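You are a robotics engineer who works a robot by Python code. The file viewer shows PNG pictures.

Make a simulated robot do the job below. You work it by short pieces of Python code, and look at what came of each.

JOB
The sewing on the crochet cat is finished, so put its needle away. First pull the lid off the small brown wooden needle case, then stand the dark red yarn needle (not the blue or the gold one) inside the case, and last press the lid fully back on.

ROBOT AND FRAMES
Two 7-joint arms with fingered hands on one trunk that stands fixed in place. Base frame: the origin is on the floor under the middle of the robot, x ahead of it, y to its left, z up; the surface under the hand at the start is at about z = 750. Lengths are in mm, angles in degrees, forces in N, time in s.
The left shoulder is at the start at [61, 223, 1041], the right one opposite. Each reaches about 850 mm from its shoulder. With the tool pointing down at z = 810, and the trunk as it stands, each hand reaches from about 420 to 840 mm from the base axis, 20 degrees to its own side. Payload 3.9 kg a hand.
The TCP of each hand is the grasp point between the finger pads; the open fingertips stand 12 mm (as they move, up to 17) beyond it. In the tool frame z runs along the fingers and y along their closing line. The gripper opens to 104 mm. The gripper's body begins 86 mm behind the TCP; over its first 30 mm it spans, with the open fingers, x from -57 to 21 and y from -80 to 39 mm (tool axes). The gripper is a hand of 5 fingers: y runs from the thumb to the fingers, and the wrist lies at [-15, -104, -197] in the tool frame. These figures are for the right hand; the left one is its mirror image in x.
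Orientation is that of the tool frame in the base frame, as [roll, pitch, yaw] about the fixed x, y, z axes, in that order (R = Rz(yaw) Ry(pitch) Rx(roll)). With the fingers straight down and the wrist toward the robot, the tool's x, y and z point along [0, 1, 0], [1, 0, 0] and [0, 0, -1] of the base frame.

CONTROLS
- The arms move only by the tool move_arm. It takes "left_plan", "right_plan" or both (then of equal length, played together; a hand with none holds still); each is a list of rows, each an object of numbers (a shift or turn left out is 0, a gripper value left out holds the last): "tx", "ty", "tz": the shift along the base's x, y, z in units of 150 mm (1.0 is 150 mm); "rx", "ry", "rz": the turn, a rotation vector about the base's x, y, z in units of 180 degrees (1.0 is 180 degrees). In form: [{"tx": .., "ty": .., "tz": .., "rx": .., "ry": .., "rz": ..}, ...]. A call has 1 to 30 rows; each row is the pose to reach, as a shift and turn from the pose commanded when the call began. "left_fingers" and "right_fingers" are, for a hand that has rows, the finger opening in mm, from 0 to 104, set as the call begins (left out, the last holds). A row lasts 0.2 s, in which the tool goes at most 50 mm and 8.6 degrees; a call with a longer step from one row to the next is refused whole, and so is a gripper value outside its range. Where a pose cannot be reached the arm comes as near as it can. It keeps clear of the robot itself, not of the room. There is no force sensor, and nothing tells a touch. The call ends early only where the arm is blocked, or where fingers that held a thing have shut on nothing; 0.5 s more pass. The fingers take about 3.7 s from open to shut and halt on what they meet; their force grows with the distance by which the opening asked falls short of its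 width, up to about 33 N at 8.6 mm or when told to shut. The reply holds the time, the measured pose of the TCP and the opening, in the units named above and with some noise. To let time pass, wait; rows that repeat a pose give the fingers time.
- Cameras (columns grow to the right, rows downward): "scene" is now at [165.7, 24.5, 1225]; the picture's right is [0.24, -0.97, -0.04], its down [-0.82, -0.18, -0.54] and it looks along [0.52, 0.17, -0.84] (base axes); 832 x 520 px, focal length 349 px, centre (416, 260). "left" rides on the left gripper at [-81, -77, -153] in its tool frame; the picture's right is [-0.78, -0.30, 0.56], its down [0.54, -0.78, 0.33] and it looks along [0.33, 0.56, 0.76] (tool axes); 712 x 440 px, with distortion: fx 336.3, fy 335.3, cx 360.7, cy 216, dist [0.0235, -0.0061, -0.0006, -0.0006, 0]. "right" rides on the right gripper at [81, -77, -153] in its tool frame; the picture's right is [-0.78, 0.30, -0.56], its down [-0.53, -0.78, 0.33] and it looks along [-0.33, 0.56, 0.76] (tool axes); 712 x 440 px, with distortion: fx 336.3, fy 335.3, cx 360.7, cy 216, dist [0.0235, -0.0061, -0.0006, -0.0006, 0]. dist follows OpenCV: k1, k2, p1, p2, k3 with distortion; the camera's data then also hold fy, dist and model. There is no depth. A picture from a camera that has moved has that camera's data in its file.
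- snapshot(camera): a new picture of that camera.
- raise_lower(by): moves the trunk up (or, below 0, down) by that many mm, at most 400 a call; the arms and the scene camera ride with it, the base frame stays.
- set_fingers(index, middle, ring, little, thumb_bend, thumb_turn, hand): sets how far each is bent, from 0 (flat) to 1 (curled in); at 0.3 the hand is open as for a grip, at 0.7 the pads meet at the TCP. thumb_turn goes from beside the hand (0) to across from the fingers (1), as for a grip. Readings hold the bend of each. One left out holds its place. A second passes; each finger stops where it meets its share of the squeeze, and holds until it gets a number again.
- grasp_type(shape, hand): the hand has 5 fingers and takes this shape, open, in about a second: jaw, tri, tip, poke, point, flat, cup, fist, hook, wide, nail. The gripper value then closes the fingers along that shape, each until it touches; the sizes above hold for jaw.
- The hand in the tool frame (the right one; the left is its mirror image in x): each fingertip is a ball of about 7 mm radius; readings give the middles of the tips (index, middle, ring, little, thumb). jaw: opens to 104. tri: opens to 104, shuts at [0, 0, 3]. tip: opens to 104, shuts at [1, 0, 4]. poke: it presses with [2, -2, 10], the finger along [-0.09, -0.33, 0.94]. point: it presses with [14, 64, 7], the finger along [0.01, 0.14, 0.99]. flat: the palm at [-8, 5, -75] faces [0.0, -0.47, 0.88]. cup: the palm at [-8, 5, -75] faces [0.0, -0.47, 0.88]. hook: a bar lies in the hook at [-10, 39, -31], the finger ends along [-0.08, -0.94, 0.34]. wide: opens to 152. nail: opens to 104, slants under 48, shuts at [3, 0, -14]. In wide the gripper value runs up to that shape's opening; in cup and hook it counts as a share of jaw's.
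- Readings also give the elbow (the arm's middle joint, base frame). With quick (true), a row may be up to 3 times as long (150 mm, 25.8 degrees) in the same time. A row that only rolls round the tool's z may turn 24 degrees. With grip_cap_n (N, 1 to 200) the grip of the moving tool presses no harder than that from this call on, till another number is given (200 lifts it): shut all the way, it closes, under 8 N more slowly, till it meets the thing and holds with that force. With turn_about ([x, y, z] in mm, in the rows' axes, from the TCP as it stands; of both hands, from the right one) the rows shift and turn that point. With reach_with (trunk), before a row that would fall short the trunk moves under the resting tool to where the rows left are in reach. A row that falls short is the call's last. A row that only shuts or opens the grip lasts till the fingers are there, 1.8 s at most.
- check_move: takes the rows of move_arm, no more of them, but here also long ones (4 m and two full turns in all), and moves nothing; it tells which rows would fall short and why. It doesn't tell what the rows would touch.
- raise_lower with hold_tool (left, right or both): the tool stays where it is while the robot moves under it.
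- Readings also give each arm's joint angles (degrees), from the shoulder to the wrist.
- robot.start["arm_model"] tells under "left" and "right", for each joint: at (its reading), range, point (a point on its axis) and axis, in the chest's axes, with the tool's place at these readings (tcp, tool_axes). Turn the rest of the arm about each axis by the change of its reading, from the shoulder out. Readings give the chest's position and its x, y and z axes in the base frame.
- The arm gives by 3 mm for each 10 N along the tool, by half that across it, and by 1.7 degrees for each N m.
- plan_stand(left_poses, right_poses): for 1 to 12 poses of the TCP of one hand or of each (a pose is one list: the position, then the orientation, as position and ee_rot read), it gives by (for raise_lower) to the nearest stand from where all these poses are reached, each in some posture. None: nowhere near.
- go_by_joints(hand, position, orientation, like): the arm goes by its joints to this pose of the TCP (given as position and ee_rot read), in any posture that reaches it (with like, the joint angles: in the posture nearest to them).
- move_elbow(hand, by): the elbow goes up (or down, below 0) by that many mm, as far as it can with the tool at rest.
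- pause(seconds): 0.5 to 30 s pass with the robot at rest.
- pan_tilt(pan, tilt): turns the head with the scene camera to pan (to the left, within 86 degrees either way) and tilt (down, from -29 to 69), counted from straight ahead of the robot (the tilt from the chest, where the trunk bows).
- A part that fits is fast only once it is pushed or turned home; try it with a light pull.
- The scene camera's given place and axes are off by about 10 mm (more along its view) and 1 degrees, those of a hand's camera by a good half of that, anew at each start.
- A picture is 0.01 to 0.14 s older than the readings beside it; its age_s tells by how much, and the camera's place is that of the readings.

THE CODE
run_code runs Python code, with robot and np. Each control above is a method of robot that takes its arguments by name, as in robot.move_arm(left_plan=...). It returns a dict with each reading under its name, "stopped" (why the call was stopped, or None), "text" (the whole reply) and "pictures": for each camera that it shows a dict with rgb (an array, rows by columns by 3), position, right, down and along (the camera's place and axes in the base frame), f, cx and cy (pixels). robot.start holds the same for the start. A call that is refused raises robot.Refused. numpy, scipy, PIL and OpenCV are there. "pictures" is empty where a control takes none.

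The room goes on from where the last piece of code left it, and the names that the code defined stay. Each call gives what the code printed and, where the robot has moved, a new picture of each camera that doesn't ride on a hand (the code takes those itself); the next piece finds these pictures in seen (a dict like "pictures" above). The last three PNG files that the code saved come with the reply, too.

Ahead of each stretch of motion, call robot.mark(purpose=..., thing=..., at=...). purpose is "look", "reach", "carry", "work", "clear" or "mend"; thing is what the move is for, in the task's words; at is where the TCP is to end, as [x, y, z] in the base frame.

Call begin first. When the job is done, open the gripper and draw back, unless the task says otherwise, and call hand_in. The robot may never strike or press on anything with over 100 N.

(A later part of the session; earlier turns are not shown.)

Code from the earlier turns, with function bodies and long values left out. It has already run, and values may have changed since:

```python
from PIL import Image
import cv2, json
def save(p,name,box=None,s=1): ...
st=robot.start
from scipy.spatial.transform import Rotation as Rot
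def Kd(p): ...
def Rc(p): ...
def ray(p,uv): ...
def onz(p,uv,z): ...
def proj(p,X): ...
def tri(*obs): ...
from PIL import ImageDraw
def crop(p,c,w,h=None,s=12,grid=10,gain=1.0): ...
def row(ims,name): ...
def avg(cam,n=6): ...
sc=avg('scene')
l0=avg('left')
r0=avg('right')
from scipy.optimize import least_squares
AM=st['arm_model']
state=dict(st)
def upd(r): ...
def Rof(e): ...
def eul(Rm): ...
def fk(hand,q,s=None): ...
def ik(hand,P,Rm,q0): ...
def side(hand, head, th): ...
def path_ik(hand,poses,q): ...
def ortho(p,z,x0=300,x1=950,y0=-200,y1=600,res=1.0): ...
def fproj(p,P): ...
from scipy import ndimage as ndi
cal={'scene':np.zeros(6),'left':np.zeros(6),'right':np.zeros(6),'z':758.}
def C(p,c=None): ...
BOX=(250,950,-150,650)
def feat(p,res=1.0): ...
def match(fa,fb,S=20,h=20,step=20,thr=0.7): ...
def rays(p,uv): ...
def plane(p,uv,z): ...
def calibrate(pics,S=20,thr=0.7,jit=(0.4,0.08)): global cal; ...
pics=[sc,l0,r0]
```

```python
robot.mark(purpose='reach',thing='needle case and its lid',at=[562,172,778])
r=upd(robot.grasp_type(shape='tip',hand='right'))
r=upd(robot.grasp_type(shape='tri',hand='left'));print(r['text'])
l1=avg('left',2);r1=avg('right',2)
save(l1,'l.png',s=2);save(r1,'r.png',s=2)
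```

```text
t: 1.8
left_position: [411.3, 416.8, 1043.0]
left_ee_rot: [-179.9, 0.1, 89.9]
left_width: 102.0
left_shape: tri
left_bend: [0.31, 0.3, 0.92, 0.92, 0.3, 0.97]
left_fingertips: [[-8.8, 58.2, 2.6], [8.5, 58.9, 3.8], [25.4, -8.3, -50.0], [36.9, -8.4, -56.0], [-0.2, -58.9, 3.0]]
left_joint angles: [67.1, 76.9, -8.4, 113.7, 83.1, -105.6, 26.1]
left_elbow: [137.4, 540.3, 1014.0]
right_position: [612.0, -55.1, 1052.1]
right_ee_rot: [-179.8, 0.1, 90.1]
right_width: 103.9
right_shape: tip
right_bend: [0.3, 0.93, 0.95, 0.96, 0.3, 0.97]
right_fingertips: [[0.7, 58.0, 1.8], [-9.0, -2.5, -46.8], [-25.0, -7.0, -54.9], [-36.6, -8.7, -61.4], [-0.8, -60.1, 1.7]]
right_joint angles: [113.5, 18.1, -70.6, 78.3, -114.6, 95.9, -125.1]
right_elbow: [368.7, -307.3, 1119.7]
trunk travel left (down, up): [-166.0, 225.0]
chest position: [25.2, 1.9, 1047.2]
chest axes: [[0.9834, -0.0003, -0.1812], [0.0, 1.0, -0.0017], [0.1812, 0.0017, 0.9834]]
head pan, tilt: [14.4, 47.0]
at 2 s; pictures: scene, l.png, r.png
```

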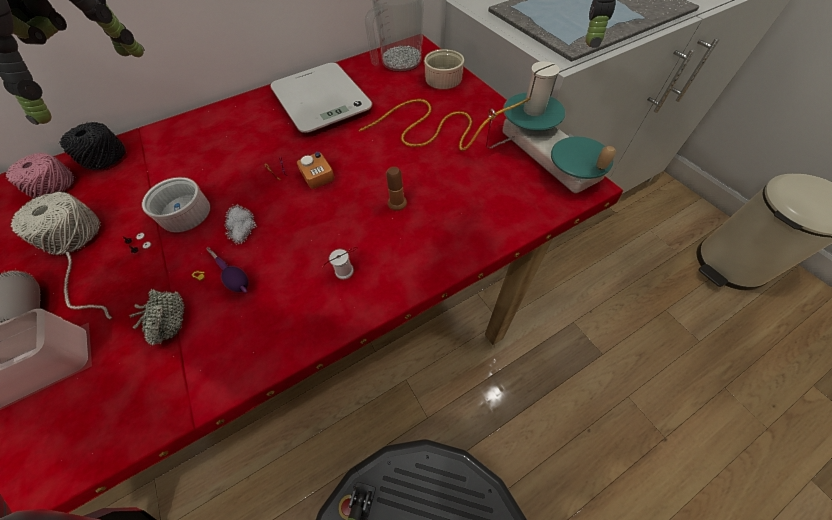

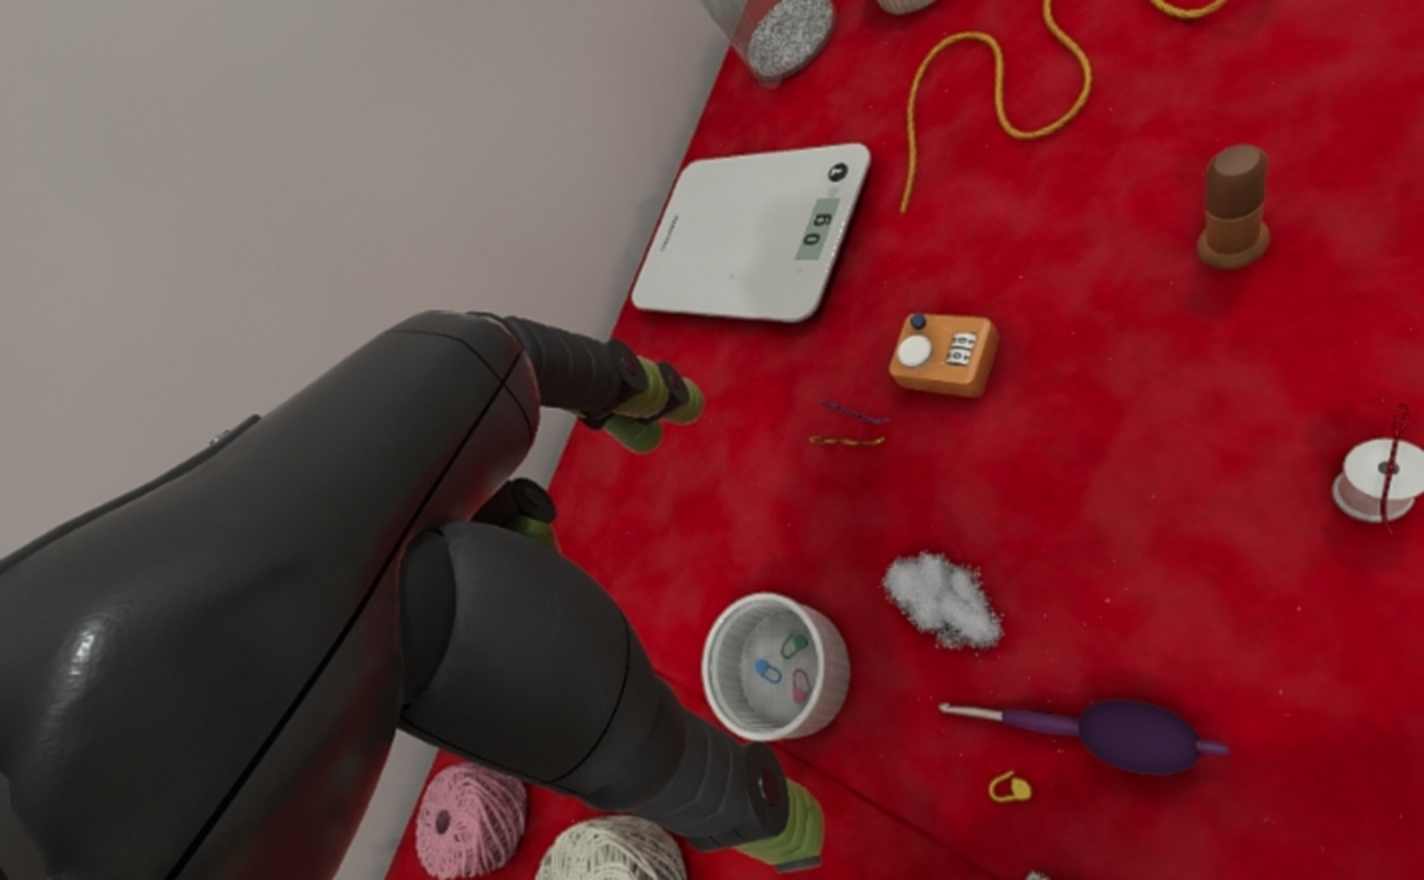

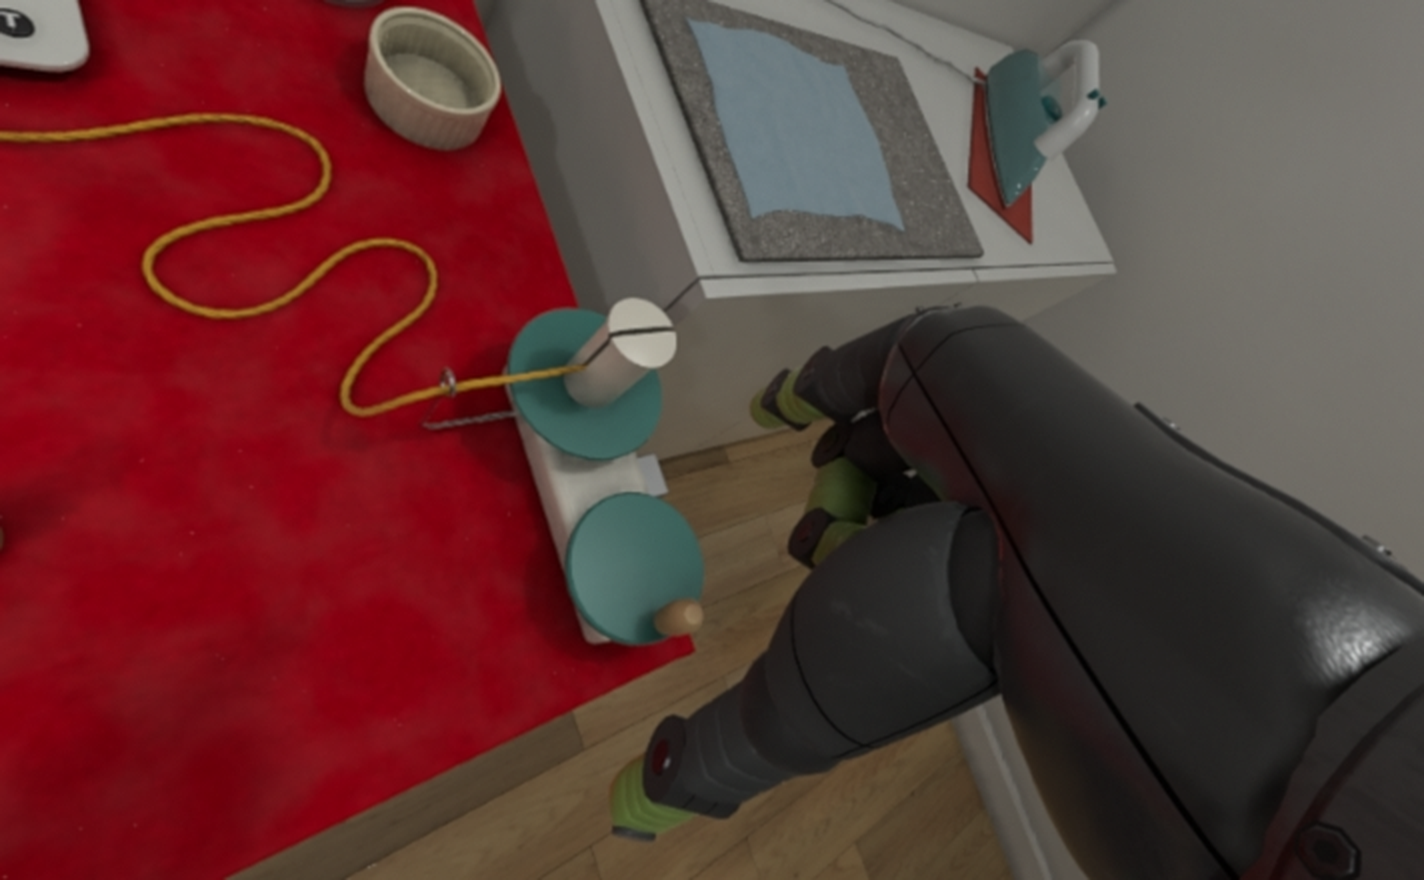

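```python
cmd={'left':(np.array([411.2,417.8,1042.7]),Rof([-179.9,0.1,89.95])),'right':(np.array([611.8,-54.9,1052.1]),Rof([-179.85,0.1,90.15]))}
log=[]
def plan(hand,wps,n=None,v=35,w=7.5,ease=True):
    K=[cmd[hand]]
    for P,Rm in wps: K.append((np.array(P,float),K[-1][1] if Rm is None else Rm))
    seg=[max(np.linalg.norm(b[0]-a[0])/v,np.degrees(Rot.from_matrix(b[1]@a[1].T).magnitude())/w,1e-6) for a,b in zip(K,K[1:])]
    cs=np.r_[0,np.cumsum(seg)]
    if n is None: return max(1,int(np.ceil(cs[-1]*(1.13 if ease else 1))))
    rows=[]
    for k in range(1,n+1):
        u=k/n
        if ease: u=u-0.13*np.sin(2*np.pi*u)/(2*np.pi)
        s=u*cs[-1];i=min(np.searchsorted(cs,s,side='right')-1,len(seg)-1);a=(s-cs[i])/seg[i]
        P=K[i][0]+(K[i+1][0]-K[i][0])*a
        Rm=Rot.from_rotvec(Rot.from_matrix(K[i+1][1]@K[i][1].T).as_rotvec()*a).as_matrix()@K[i][1]
        t=(P-K[0][0])/150;rv=Rot.from_matrix(Rm@K[0][1].T).as_rotvec()/np.pi
        rows.append(dict(zip(('tx','ty','tz','rx','ry','rz'),map(float,np.r_[t,rv]))))
    return rows,K[-1]
def show(hands=('left','right')):
    for h in hands:
        print(h,'pos',state[h+'_position'],'cmd',cmd[h][0].round(1),'drot',np.degrees(Rot.from_matrix(Rof(state[h+'_ee_rot'])@cmd[h][1].T).as_rotvec()).round(1),'w',state[h+'_width'],'elbow',state[h+'_elbow'],'q',state[h+'_joint angles'])
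        print('   tips',np.array(state[h+'_fingertips']).tolist())
    print('chest',state['chest position'],'t',state['t'])
def move(left=None,right=None,lf=None,rf=None,v=35,w=7.5,n=None,check=False,ease=True,**kw):
    W={h:x for h,x in(('left',left),('right',right)) if x is not None}
    n=n or max(plan(h,x,None,v,w,ease) for h,x in W.items())
    args={};end={}
    for h,x in W.items(): args[h+'_plan'],end[h]=plan(h,x,n,v,w,ease)
    if check: print(n,robot.check_move(**args)['text']);return
    if lf is not None: args['left_fingers']=lf
    if rf is not None: args['right_fingers']=rf
    r=upd(robot.move_arm(**args,**kw));cmd.update(end)
    log.append((dict(cmd),{k:v for k,v in r.items() if k!='pictures'}))
    if r['stopped']: print('STOPPED',r['stopped'],r['text'])
    show(W.keys());return r
RL=side('left',-85,25);RR=side('right',100,40)
move(left=[((552,280,895),RL)],right=[((577,85,855),RR)],check=True)
```

```text
10 every row is in reach
left fingertips at the last pose, as now bent (base frame): [[610.0, 278.0, 903.0], [610.0, 285.0, 887.0], [538.0, 334.0, 895.0], [536.0, 345.0, 887.0], [493.0, 272.0, 896.0]]
right fingertips at the last pose, as now bent (base frame): [[632.0, 97.0, 856.0], [579.0, 44.0, 879.0], [578.0, 27.0, 872.0], [579.0, 15.0, 868.0], [516.0, 76.0, 855.0]]
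at 2 s; pictures: scene
```

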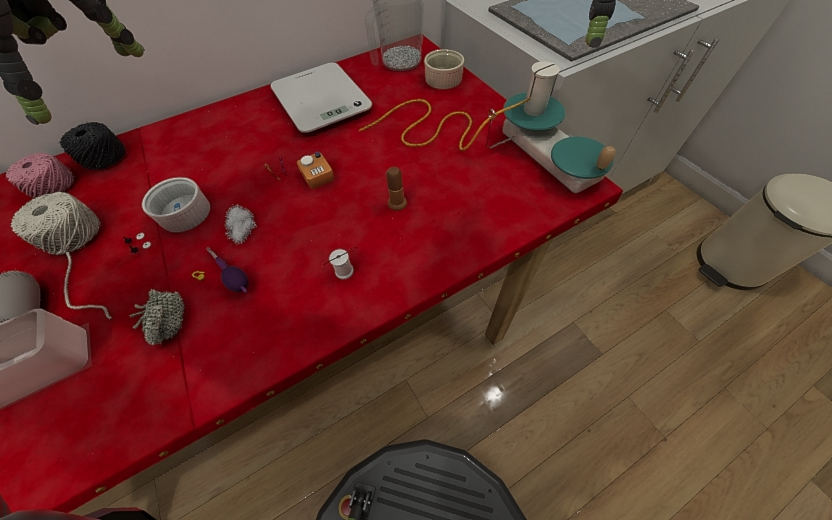

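```python
robot.mark(purpose='reach',thing='needle case and its lid',at=[577,85,855])
move(left=[((552,280,895),RL)],right=[((577,85,855),RR)],lf=50,rf=50)
def grab(n=4,cams=('scene','left','right')):
    o=[]
    for c in cams:
        p=avg(c,n);p['cam']=c;p['state']={k:v for k,v in state.items() if k not in('pictures','text','arm_model')};p['cmd']=dict(cmd);o.append(p)
    return o
s2,l2,r2=grab()
for i in range(4): print(robot.snapshot(camera='left')['pictures']['left']['position'])
save(l2,'l.png',s=2);save(r2,'r.png',s=2)
```

```text
left pos [550.1, 280.6, 897.1] cmd [552. 280. 895.] drot [-0.1 -0.   0.2] w 50.1 elbow [152.9, 468.7, 842.1] q [29.8, 48.3, 2.0, 99.1, 93.8, -59.8, 34.1]
   tips [[-8.7, 31.6, 3.0], [9.4, 33.3, 4.1], [24.7, -7.5, -55.0], [36.2, -8.1, -62.0], [0.2, -32.5, 2.8]]
right pos [575.0, 85.6, 855.9] cmd [577.  85. 855.] drot [-0.1  0.  -0.3] w 46.7 elbow [337.2, -340.5, 908.9] q [72.5, 24.1, -63.8, 93.7, -121.7, 45.4, -109.5]
   tips [[0.0, 32.6, 4.6], [-8.6, -3.8, -46.4], [-24.5, -7.4, -56.2], [-36.9, -8.8, -61.5], [-0.1, -33.5, 2.1]]
chest [25.1, 1.5, 1047.7] t 5.2
[ 466.   377.2 1034.9]
[ 466.   377.2 1034.9]
[ 466.   377.2 1034.9]
[ 466.   377.2 1034.9]
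at 5 s; pictures: scene, l.png, r.png
```

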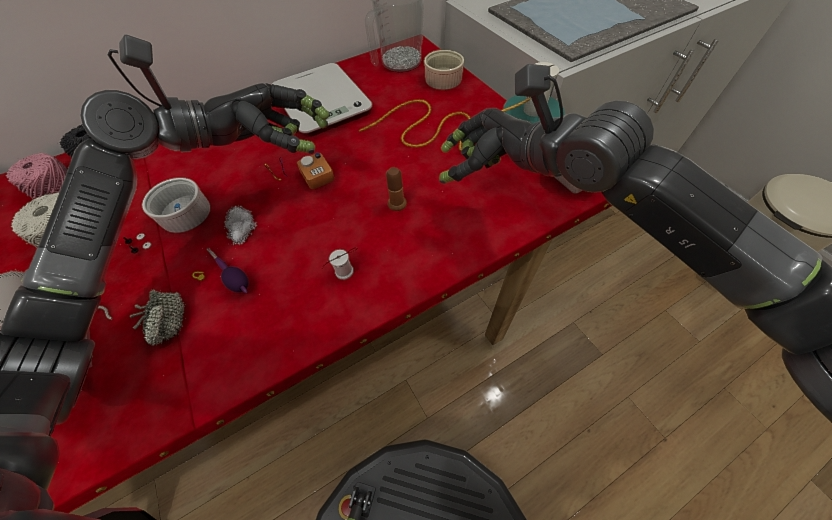

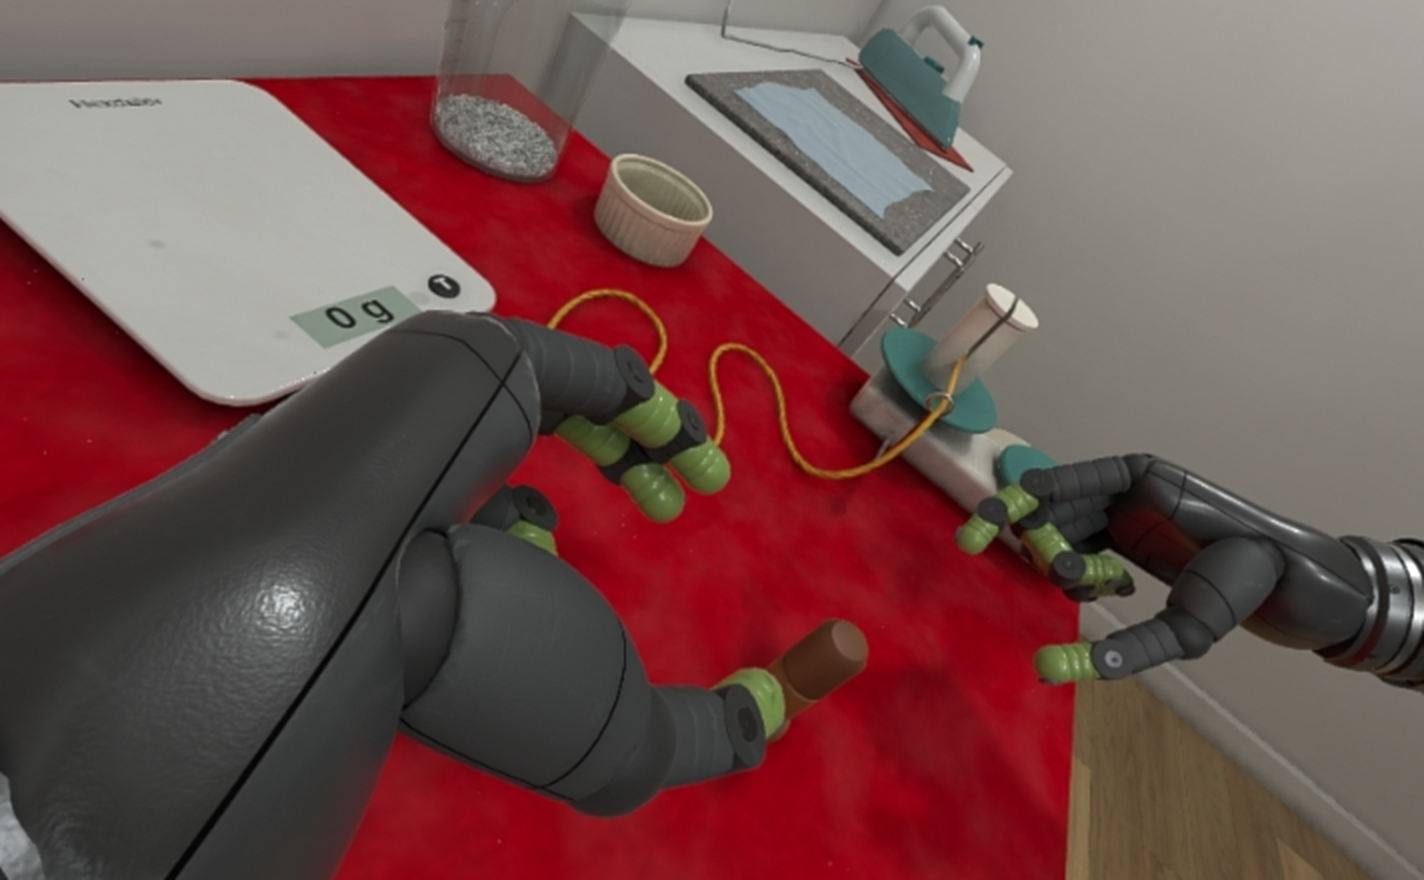

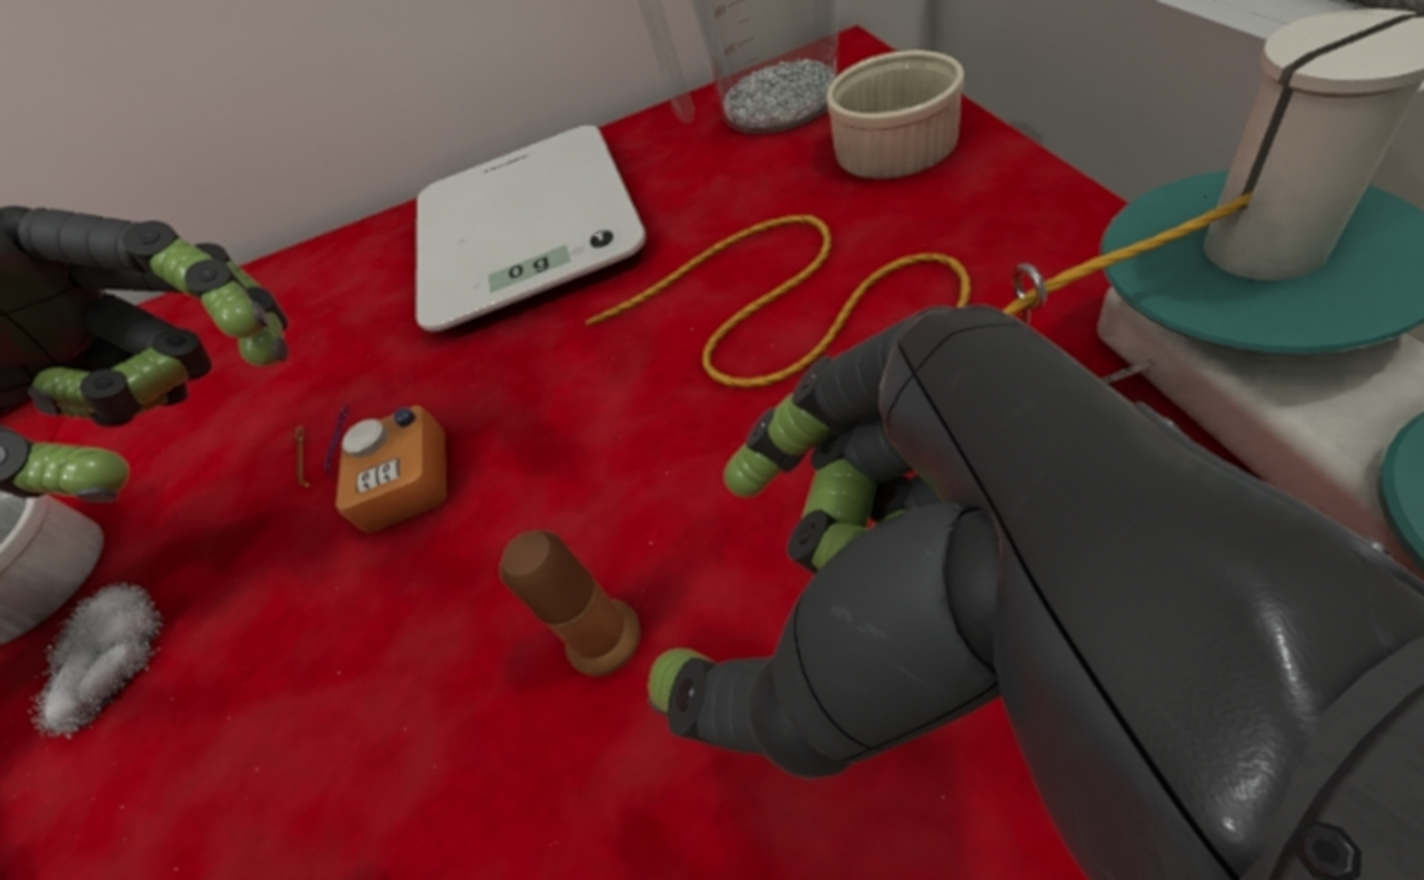

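```python
pics=[sc,l0,r0,l2,r2]
calibrate(pics,S=12,jit=(.7,.12));x=calibrate(pics,S=5,jit=(.7,.12))
print(x[19:].reshape(-1,6))
Q=[C(p,{p['cam']:cal[p['cam']]+x[19+6*k:25+6*k]}) for k,p in enumerate(pics)]
print(tri((Q[0],(392.8,170.3)),(Q[1],(618.2,79.3))))
row([crop(l2,(405,340),80,s=10,gain=1.4),crop(r2,(285,302),80,s=10,gain=1.4)],'a.png')
for h,p in (('left',l2),('right',r2)):
    Rm=Rof(state[h+'_ee_rot']);print(Rm.T@(p['position']-state[h+'_position']),(Rm.T@Rc(p)).T.round(4).tolist(), fk(h,state[h+'_joint angles'])[0],fk(h,st[h+'_joint angles'],st)[0])
```

```text
[(1, 0, 280), (2, 0, 152), (2, 1, 60), (3, 0, 113), (3, 1, 49), (3, 2, 119), (4, 0, 206), (4, 1, 187), (4, 2, 47), (4, 3, 45)]
median err 0.20988664665162104
{'scene': array([ 8.07,  2.64,  5.03, -0.23,  0.23, -0.35]), 'left': array([ 4.85, -1.71,  4.06,  0.21,  0.2 , -0.38]), 'right': array([-2.23,  1.23, -2.84, -0.02,  0.04, -0.02]), 'z': np.float64(753.0055461774459)}
sd [1.44 2.35 2.27 0.12 0.14 0.15 1.32 1.89 1.6  0.09 0.1  0.11 1.66 1.95
 1.48 0.09 0.11 0.12 2.03]
[(1, 0, 289), (2, 0, 153), (2, 1, 54), (3, 0, 120), (3, 1, 50), (3, 2, 120), (4, 0, 209), (4, 1, 184), (4, 2, 48), (4, 3, 50)]
median err 0.2049002338651154
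{'scene': array([ 8.2 ,  2.87,  4.34, -0.24,  0.25, -0.35]), 'left': array([ 4.85, -1.48,  3.82,  0.22,  0.22, -0.38]), 'right': array([-1.88,  1.13, -3.24, -0.06,  0.05, -0.04]), 'z': np.float64(752.8123491868737)}
sd [1.44 2.35 2.27 0.12 0.14 0.15 1.31 1.89 1.6  0.09 0.1  0.11 1.66 1.95
 1.49 0.09 0.11 0.12 2.04]
[[ 0.11  0.04  0.02 -0.01  0.01 -0.01]
 [-0.17  0.12  0.46  0.01  0.03 -0.01]
 [-0.15 -0.35  0.35 -0.   -0.03 -0.05]
 [ 0.36 -0.18 -0.39  0.01 -0.01 -0.03]
 [ 0.07  0.4  -0.41 -0.    0.03  0.04]]
(array([561.57, 170.  , 830.8 ]), [np.float64(0.1), np.float64(0.1)])
[ -81.28  -75.   -152.19] [[-0.7755, -0.2949, 0.5582], [0.535, -0.7766, 0.3329], [0.3353, 0.5568, 0.7599]] [550.93 279.46 899.22] [ 410.51  416.3  1044.48]
[  82.3   -74.48 -152.87] [[-0.7761, 0.2964, -0.5567], [-0.5357, -0.7755, 0.334], [-0.3328, 0.5573, 0.7607]] [574.88  83.25 857.4 ] [ 610.16  -54.94 1053.8 ]
at 5 s; pictures: a.png
```

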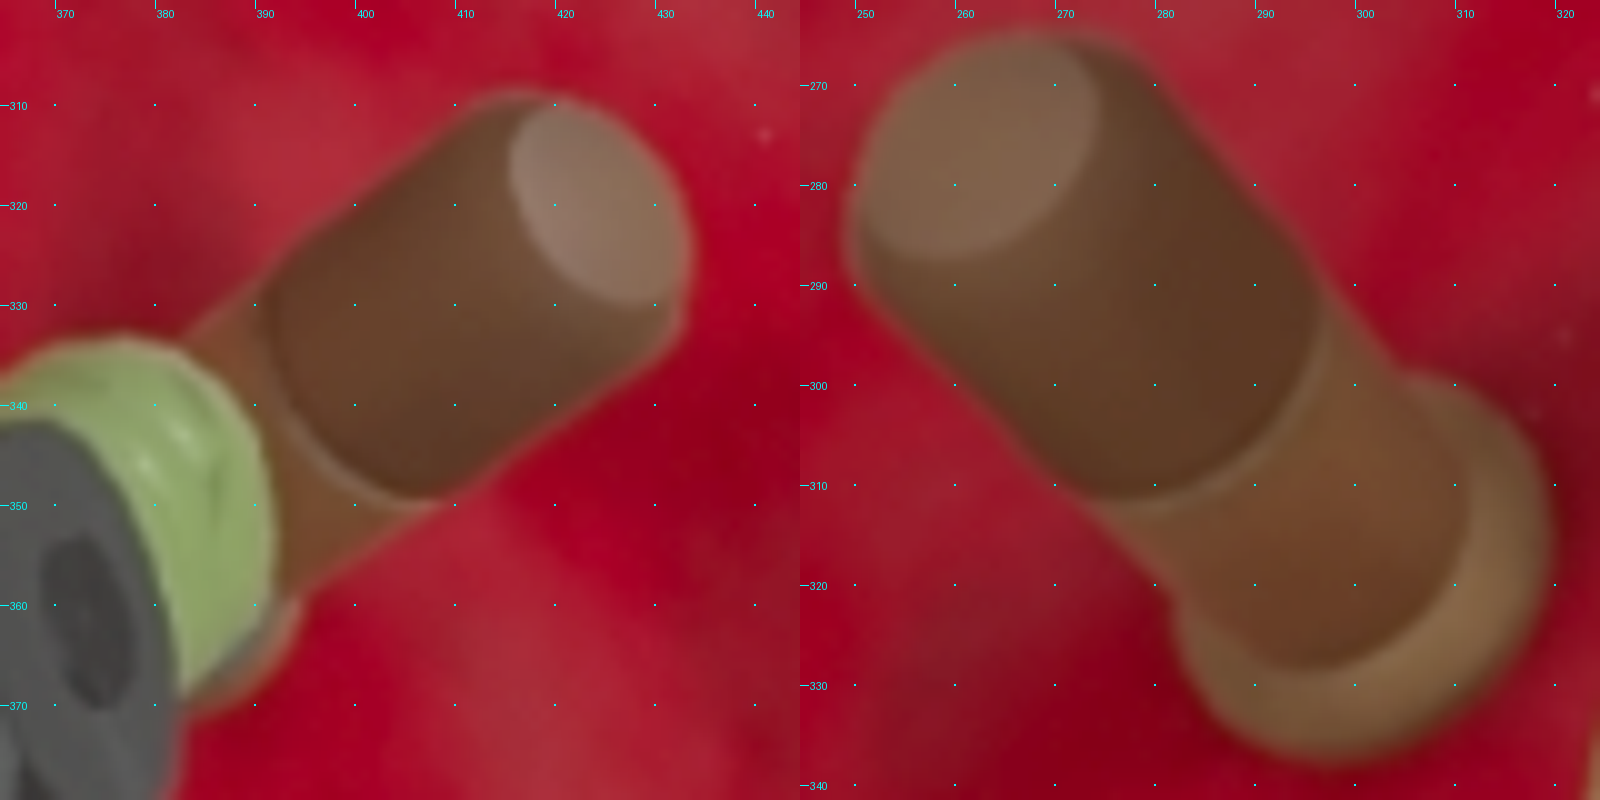

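```python
MR={'left':np.array([[-0.7760,-0.2960,0.5570],[0.5350,-0.7765,0.3330],[0.3340,0.5565,0.7607]]).T}
MR['right']=np.array([[-0.7760,0.2960,-0.5570],[-0.5350,-0.7765,0.3330],[-0.3340,0.5565,0.7607]]).T
for h in MR: U,_,Vt=np.linalg.svd(MR[h]);MR[h]=U@Vt
MP={'left':np.array([-81,-77,-153.]),'right':np.array([81,-77,-153.])}
def tcp(p):
    h=p['cam'];Rm=Rc(p)@MR[h].T;return p['position']-Rm@MP[h],Rm
for p in (l0,r0,l2,r2):
    P,Rm=tcp(p);print(p['cam'],P,eul(Rm))
print(eul(RL),eul(RR))
x=calibrate(pics,S=5,jit=(.3,.05))
print(tri((C(sc),(392.8,170.3)),(C(l0),(618.2,79.3)),(C(l2),(424.3,319.8)),(C(r2),(262.5,276))))
def ring(c,r,ax=(0,0,1),n=48):
    ax=np.array(ax,float);ax/=np.linalg.norm(ax);u=np.cross(ax,[1,0.01,0]);u/=np.linalg.norm(u);v=np.cross(ax,u)
    t=np.linspace(0,2*np.pi,n)[:,None];return np.array(c)+r*(np.cos(t)*u+np.sin(t)*v)
def dots(im,p,P,col='yellow'):
    x0,y0,s=im.info['geo'];d=ImageDraw.Draw(im)
    for u,v in fproj(C(p),np.array(P,float)):
        X,Y=(u-x0+.5)*s,(v-y0+.5)*s;d.rectangle([X-1,Y-1,X+.5,Y+.5],fill=col)
    return im
def tipsW(p):
    P,Rm=tcp(p);return P+np.array(p['state'][p['cam']+'_fingertips'])@Rm.T
def balls(im,p,T,r=7,col='magenta'):
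    for t in T: dots(im,p,ring(t,r,t-C(p)['position'],30),col)
    return im
T=np.vstack([tipsW(l2)[[0,1,4]],tipsW(r2)[[0,4]]])
balls(crop(l2,(430,290),290,180,s=6),l2,T).save('a.png')
balls(crop(r2,(215,255),380,240,s=5),r2,T).save('b.png')
balls(crop(s2,(380,145),190,110,s=9),s2,T).save('c.png')
```

```text
left [ 413.16  417.64 1042.6 ] [-179.93    0.     90.04]
right [ 612.27  -53.3  1051.87] [-179.91   -0.     89.99]
left [552.21 280.19 896.86] [-179.96   65.03   95.29]
right [577.49  87.11 856.94] [179.98 -49.94  99.7 ]
[180.  65.  95.] [180. -50. 100.]
[(1, 0, 289), (2, 0, 154), (2, 1, 54), (3, 0, 122), (3, 1, 50), (3, 2, 124), (4, 0, 211), (4, 1, 186), (4, 2, 49), (4, 3, 52)]
median err 0.21339172596623038
{'scene': array([ 8.19,  4.31,  3.4 , -0.22,  0.25, -0.36]), 'left': array([ 5.7 , -0.54,  2.71,  0.24,  0.2 , -0.39]), 'right': array([-2.32,  2.4 , -4.39, -0.03,  0.08, -0.03]), 'z': np.float64(753.0042439395006)}
sd [0.81 1.86 1.49 0.06 0.07 0.07 0.84 1.6  1.17 0.05 0.05 0.05 1.   1.63
 1.12 0.05 0.06 0.06 1.16]
(array([560.72, 169.59, 830.39]), [np.float64(0.4), np.float64(0.6), np.float64(0.3), np.float64(0.3)])
at 5 s; pictures: a.png, b.png, c.png
```

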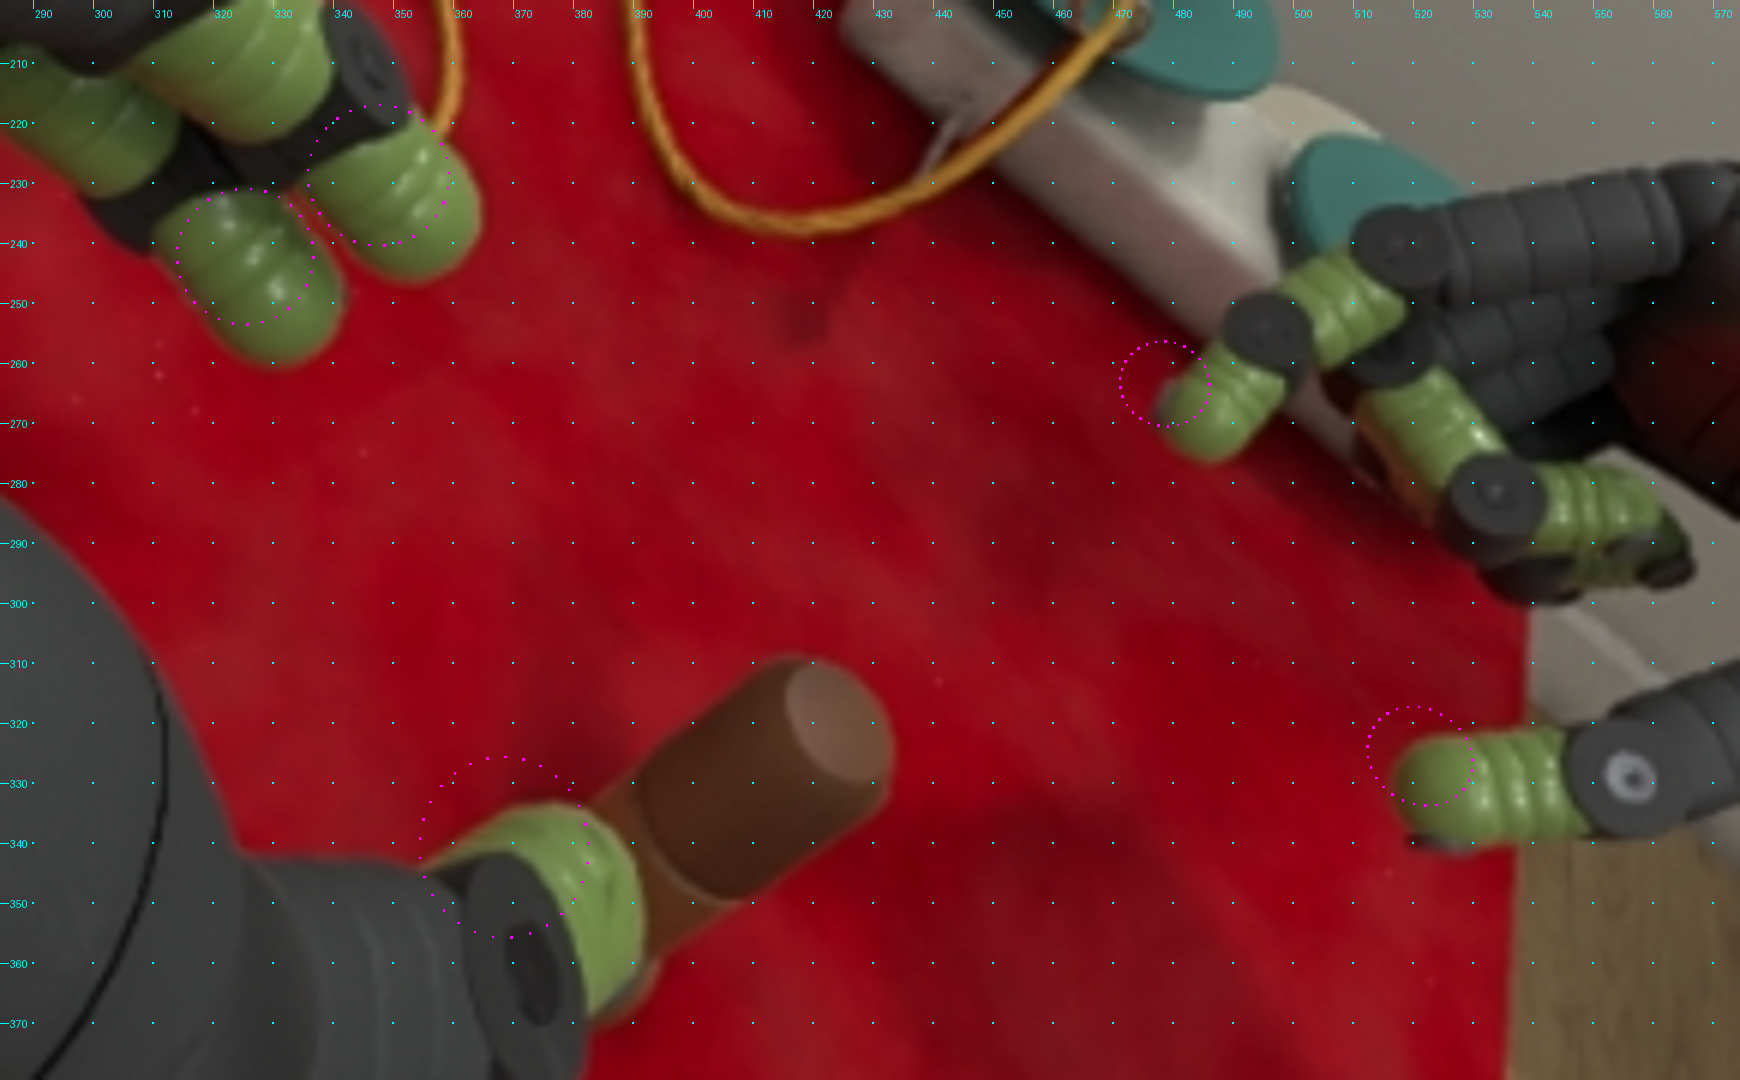

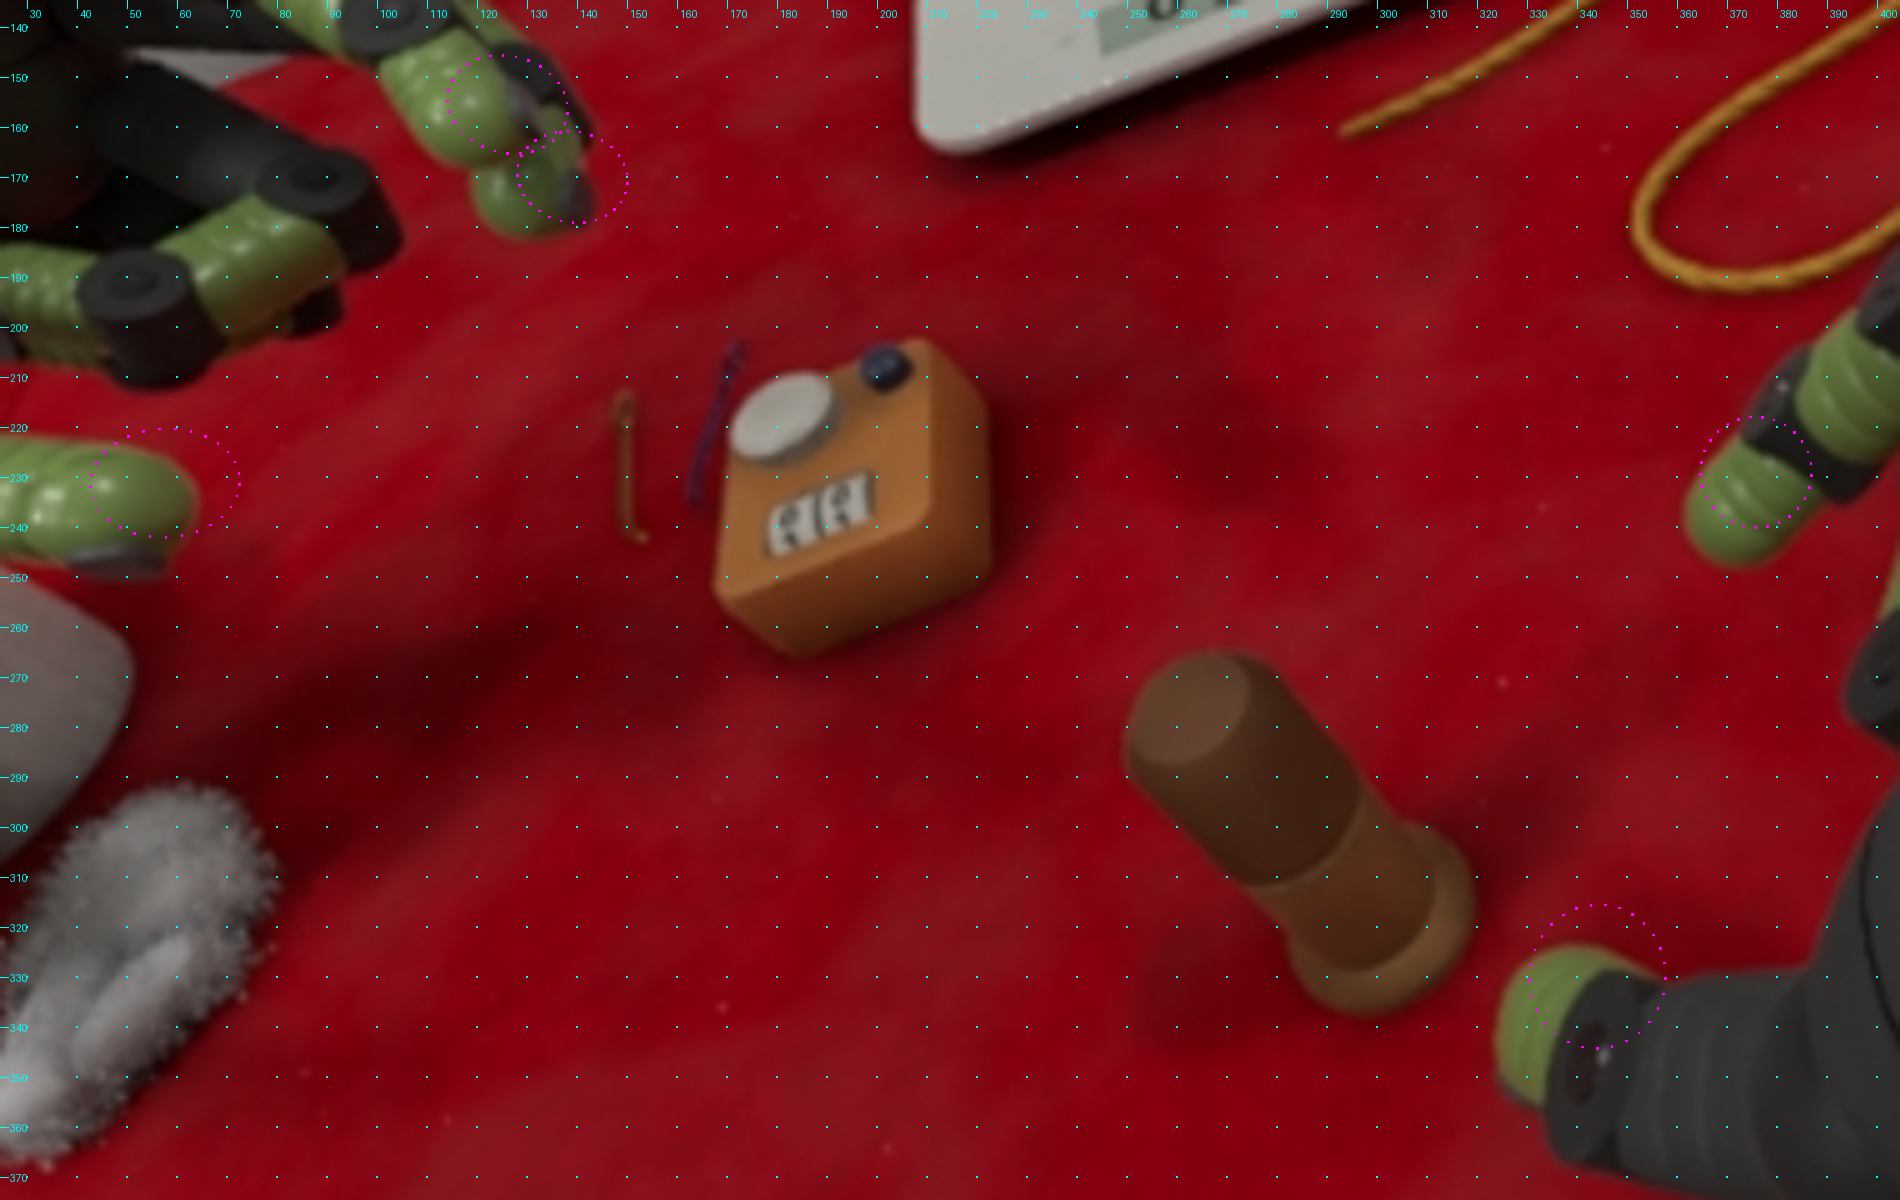

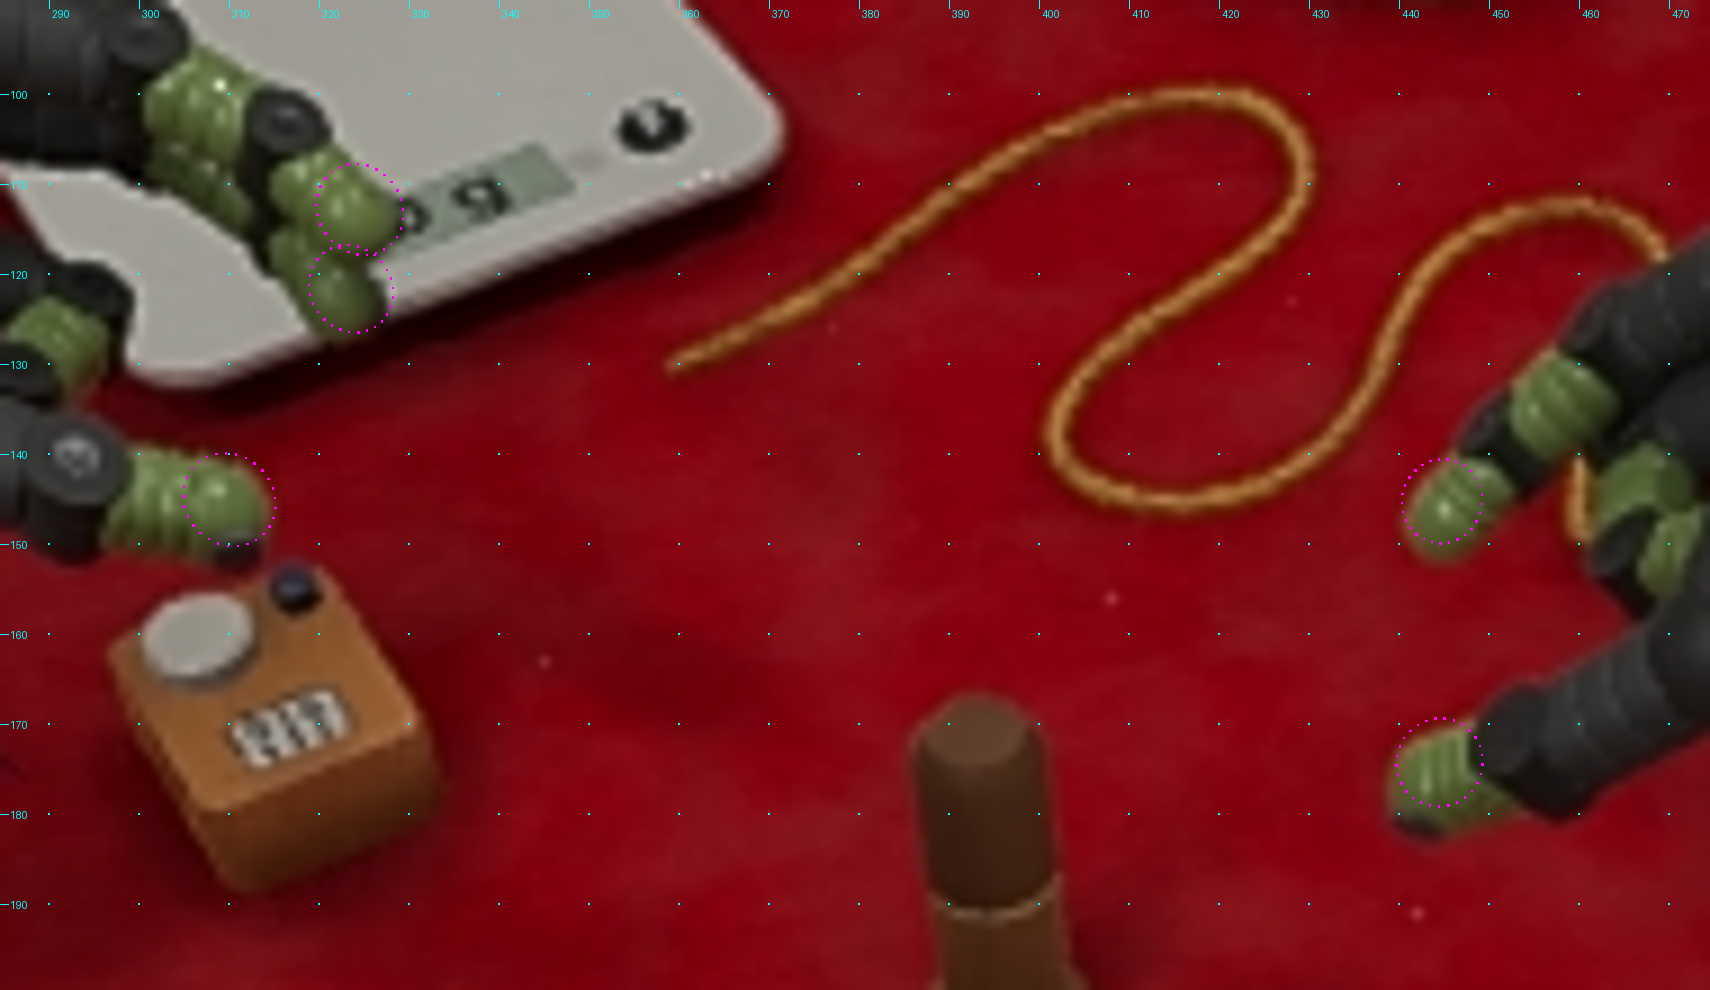

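```python
print(l0['position'],l1['position'],r0['position'],r1['position'],sc['position'],s2['position'])
def tipsR(p,h):
    s=p['state'];P=(np.array(s[h+'_position'])+p['cmd'][h][0])/2
    return P+np.array(s[h+'_fingertips'])@p['cmd'][h][1].T
# (picture, hand, finger, uv, group)
pics=[sc,l0,r0,l2,r2,s2]
KP=[]
for k,uvs in ((3,[(353,235),(330.7,249.7),(377,348.5),(485.8,269.7),(526,330.5)]),(4,[(118.5,158.5),(130,173.3),(49,234.5),(372.7,237.5),(338.3,337.8)]),(5,[(323.7,113.2),(322.5,123),(309.3,145),(445,147.3),(443.5,176)])):
    T=np.vstack([tipsR(l2,'left')[[0,1,4]],tipsR(l2,'right')[[0,4]]])
    for j,(t,uv) in enumerate(zip(T,uvs)): KP.append((k,t,uv,0 if j<3 else 1))
TP=[[(0,(392.8,170.3)),(1,(618.2,79.3)),(3,(424.3,319.8)),(4,(262.5,276))],[(0,(338.5,256)),(1,(694,233))]]
for j in range(5): print(tri(*[(C(pics[KP[j+5*i][0]]),KP[j+5*i][2]) for i in range(3)]),T[j])
def calibrate(pics,S=5,thr=0.7,jit=(0.8,0.15)):
    global cal
    for p in pics: p.setdefault('d',np.zeros(6))
    F=[feat(p) for p in pics];M=[]
    for i in range(len(pics)):
        for j in range(i):
            m=match(F[i],F[j],S=S,thr=thr)
            if len(m)>=4:M.append((i,j,m))
    n=len(pics);ng=max(k[3] for k in KP)+1
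    def unpack(x): return {'scene':x[:6],'left':x[6:12],'right':x[12:18],'z':x[18]}
    def cams(x):
        c=unpack(x);return [C0(p,c[p['cam']]+x[19+6*k:25+6*k]) for k,p in enumerate(pics)]
    def res(x,Q=None):
        Q=Q or cams(x)
        return np.vstack([(plane(Q[i],m[:,:2],x[18])-plane(Q[j],m[:,2:],x[18]))[:,:2] for i,j,m in M])
    def kres(x,Q):
        g=x[19+6*n:].reshape(-1,3)
        o=[(fproj(Q[k],t+g[gi])[0]-uv)*np.linalg.norm(t-Q[k]['position'])/340 for k,t,uv,gi in KP]
        for ob in TP:
            X=tri(*[(Q[k],uv) for k,uv in ob])[0];o+=[(fproj(Q[k],X)[0]-uv)*2 for k,uv in ob]
        return np.ravel(o)
    sig=np.r_[6,6,10,.7,.7,.7,[3.5,3.5,5,.4,.4,.4]*2,15,np.tile([jit[0]]*3+[jit[1]]*3,n),[.7]*3*ng]
    mu=np.zeros(len(sig));mu[18]=750
    x=np.r_[cal['scene'],cal['left'],cal['right'],cal['z'],np.ravel([p['d'] for p in pics]),np.zeros(3*ng)]
    def f(x):
        Q=cams(x);return np.r_[(res(x,Q)*w[:,None]).ravel()/0.7,kres(x,Q)/0.7,(x-mu)/sig]
    for it in range(3):
        e=np.linalg.norm(res(x),axis=1);s=max(np.median(e),.2 if it else 1.);w=1/np.sqrt(1+(e/(1.5*s))**4)
        r=least_squares(f,x);x=r.x
    cal=unpack(x);sd=np.sqrt(np.diag(np.linalg.inv(r.jac.T@r.jac)))
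    for k,p in enumerate(pics): p['d']=x[19+6*k:25+6*k]
    print('median err',np.median(np.linalg.norm(res(x),axis=1)));print(cal);print('sd',sd[:19]);print(x[19:19+6*n].reshape(-1,6),x[19+6*n:]);print('k',kres(x,cams(x)))
def C0(p,d):
    Rm=Rc(p);U,_,Vt=np.linalg.svd(Rm);Rm=U@Vt
    q=dict(p);q['position']=np.array(p['position'])+Rm@d[:3]
    q['right'],q['down'],q['along']=(Rm@Rot.from_rotvec(np.radians(d[3:])).as_matrix()).T
    return q
def C(p): return C0(p,cal[p['cam']]+p.get('d',0))
calibrate(pics)
for ob in TP: print(tri(*[(C(pics[k]),uv) for k,uv in ob]))
```

```text
[ 336.4  336.6 1195.7] [ 336.5  337.2 1196.2] [ 535.5   27.7 1205. ] [ 536.2   28.8 1206.5] [ 165.7   24.5 1225. ] [ 165.5   24.  1225.7]
(array([578.73, 275.32, 905.92]), [np.float64(0.6), np.float64(0.1), np.float64(0.7)]) [583.09 276.68 902.67]
(array([578.45, 282.11, 889.35]), [np.float64(0.4), np.float64(0.5), np.float64(0.4)]) [584.2  283.46 885.8 ]
(array([515.58, 272.9 , 898.64]), [np.float64(0.7), np.float64(0.3), np.float64(0.7)]) [518.89 275.02 894.69]
(array([600.74,  93.83, 856.74]), [np.float64(0.3), np.float64(0.2), np.float64(0.3)]) [607.49  94.43 852.49]
(array([538.83,  83.11, 857.35]), [np.float64(0.2), np.float64(0.2), np.float64(0.3)]) [542.74  81.   854.02]
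median err 0.20181061537383663
{'scene': array([10.42,  4.82,  0.39, -0.24,  0.22, -0.42]), 'left': array([ 1.93, -1.46,  3.27,  0.21,  0.17, -0.42]), 'right': array([ 2.02,  0.02, -2.37, -0.03,  0.02, -0.09]), 'z': np.float64(747.15674094469)}
sd [1.12 0.94 1.47 0.11 0.12 0.14 0.82 0.78 1.02 0.11 0.12 0.13 0.91 0.8
 0.87 0.11 0.12 0.13 0.71]
[[ 0.17  0.05 -0.1  -0.01 -0.   -0.01]
 [ 0.12  1.25  0.07 -0.03  0.06 -0.03]
 [-0.06 -0.81  0.5   0.04 -0.01 -0.04]
 [-0.01 -1.33  0.01  0.06 -0.03 -0.03]
 [ 0.16  0.81 -0.56 -0.04  0.02  0.03]
 [ 0.02  0.04  0.1  -0.    0.01 -0.01]] [ 0.08  0.2   0.26 -0.14 -0.46 -0.26]
k [ 0.6  -0.15  0.48 -1.04 -0.73 -0.01 -2.   -1.    1.18  0.81 -0.31 -0.01
  1.6  -0.46 -0.83  0.38 -0.85 -1.03  0.27  0.88 -0.17  0.94  0.28 -0.98
 -0.66  1.36 -0.82 -0.32  1.46  0.19  0.47 -0.01 -0.44  0.33  0.01  0.01
 -0.68  0.03 -0.16  0.19 -0.08 -0.42]
(array([565.46, 169.76, 825.89]), [np.float64(0.4), np.float64(0.2), np.float64(0.0), np.float64(0.2)])
(array([408.71, 211.96, 790.81]), [np.float64(0.2), np.float64(0.2)])
at 5 s; pictures: none, as the robot has not moved
```

```python
robot.mark(purpose='reach',thing='needle case and its lid',at=[552,280,895])
r=upd(robot.raise_lower(by=90,hold_tool='both'));print(r['stopped']);show()
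s3,l3,r3=grab()
cc=np.array([565.5,169.8]);zt=cal['z']
def casemodel(c,zt):
    return np.vstack([ring((*c,zt+h),r_,n=40) for h,r_ in ((0,16),(7,12),(40,12),(74,11.7),(78.7,9))])
row([dots(crop(l2,(405,340),80,s=10,gain=1.4),l2,casemodel(cc,zt)),dots(crop(r2,(285,302),80,s=10,gain=1.4),r2,casemodel(cc,zt))],'a.png')
```

```text
None
left pos [550.8, 278.7, 896.3] cmd [552. 280. 895.] drot [-0.1  0.1  0.3] w 50.1 elbow [134.9, 432.6, 906.5] q [23.2, 39.9, -2.1, 85.2, 94.0, -57.0, 17.4]
   tips [[-8.7, 31.6, 3.0], [9.4, 33.3, 4.1], [24.7, -7.5, -55.0], [36.2, -8.1, -62.0], [0.2, -32.5, 2.8]]
right pos [576.4, 85.4, 854.7] cmd [577.  85. 855.] drot [ 0.  -0.  -0.3] w 46.7 elbow [298.4, -319.7, 977.3] q [61.3, 20.3, -68.9, 78.2, -115.9, 32.2, -123.2]
   tips [[0.0, 32.6, 4.6], [-8.6, -3.8, -46.4], [-24.5, -7.4, -56.2], [-36.9, -8.8, -61.5], [-0.1, -33.5, 2.1]]
chest [-10.0, 1.4, 1141.4] t 7.2
at 7 s; pictures: scene, a.png
```

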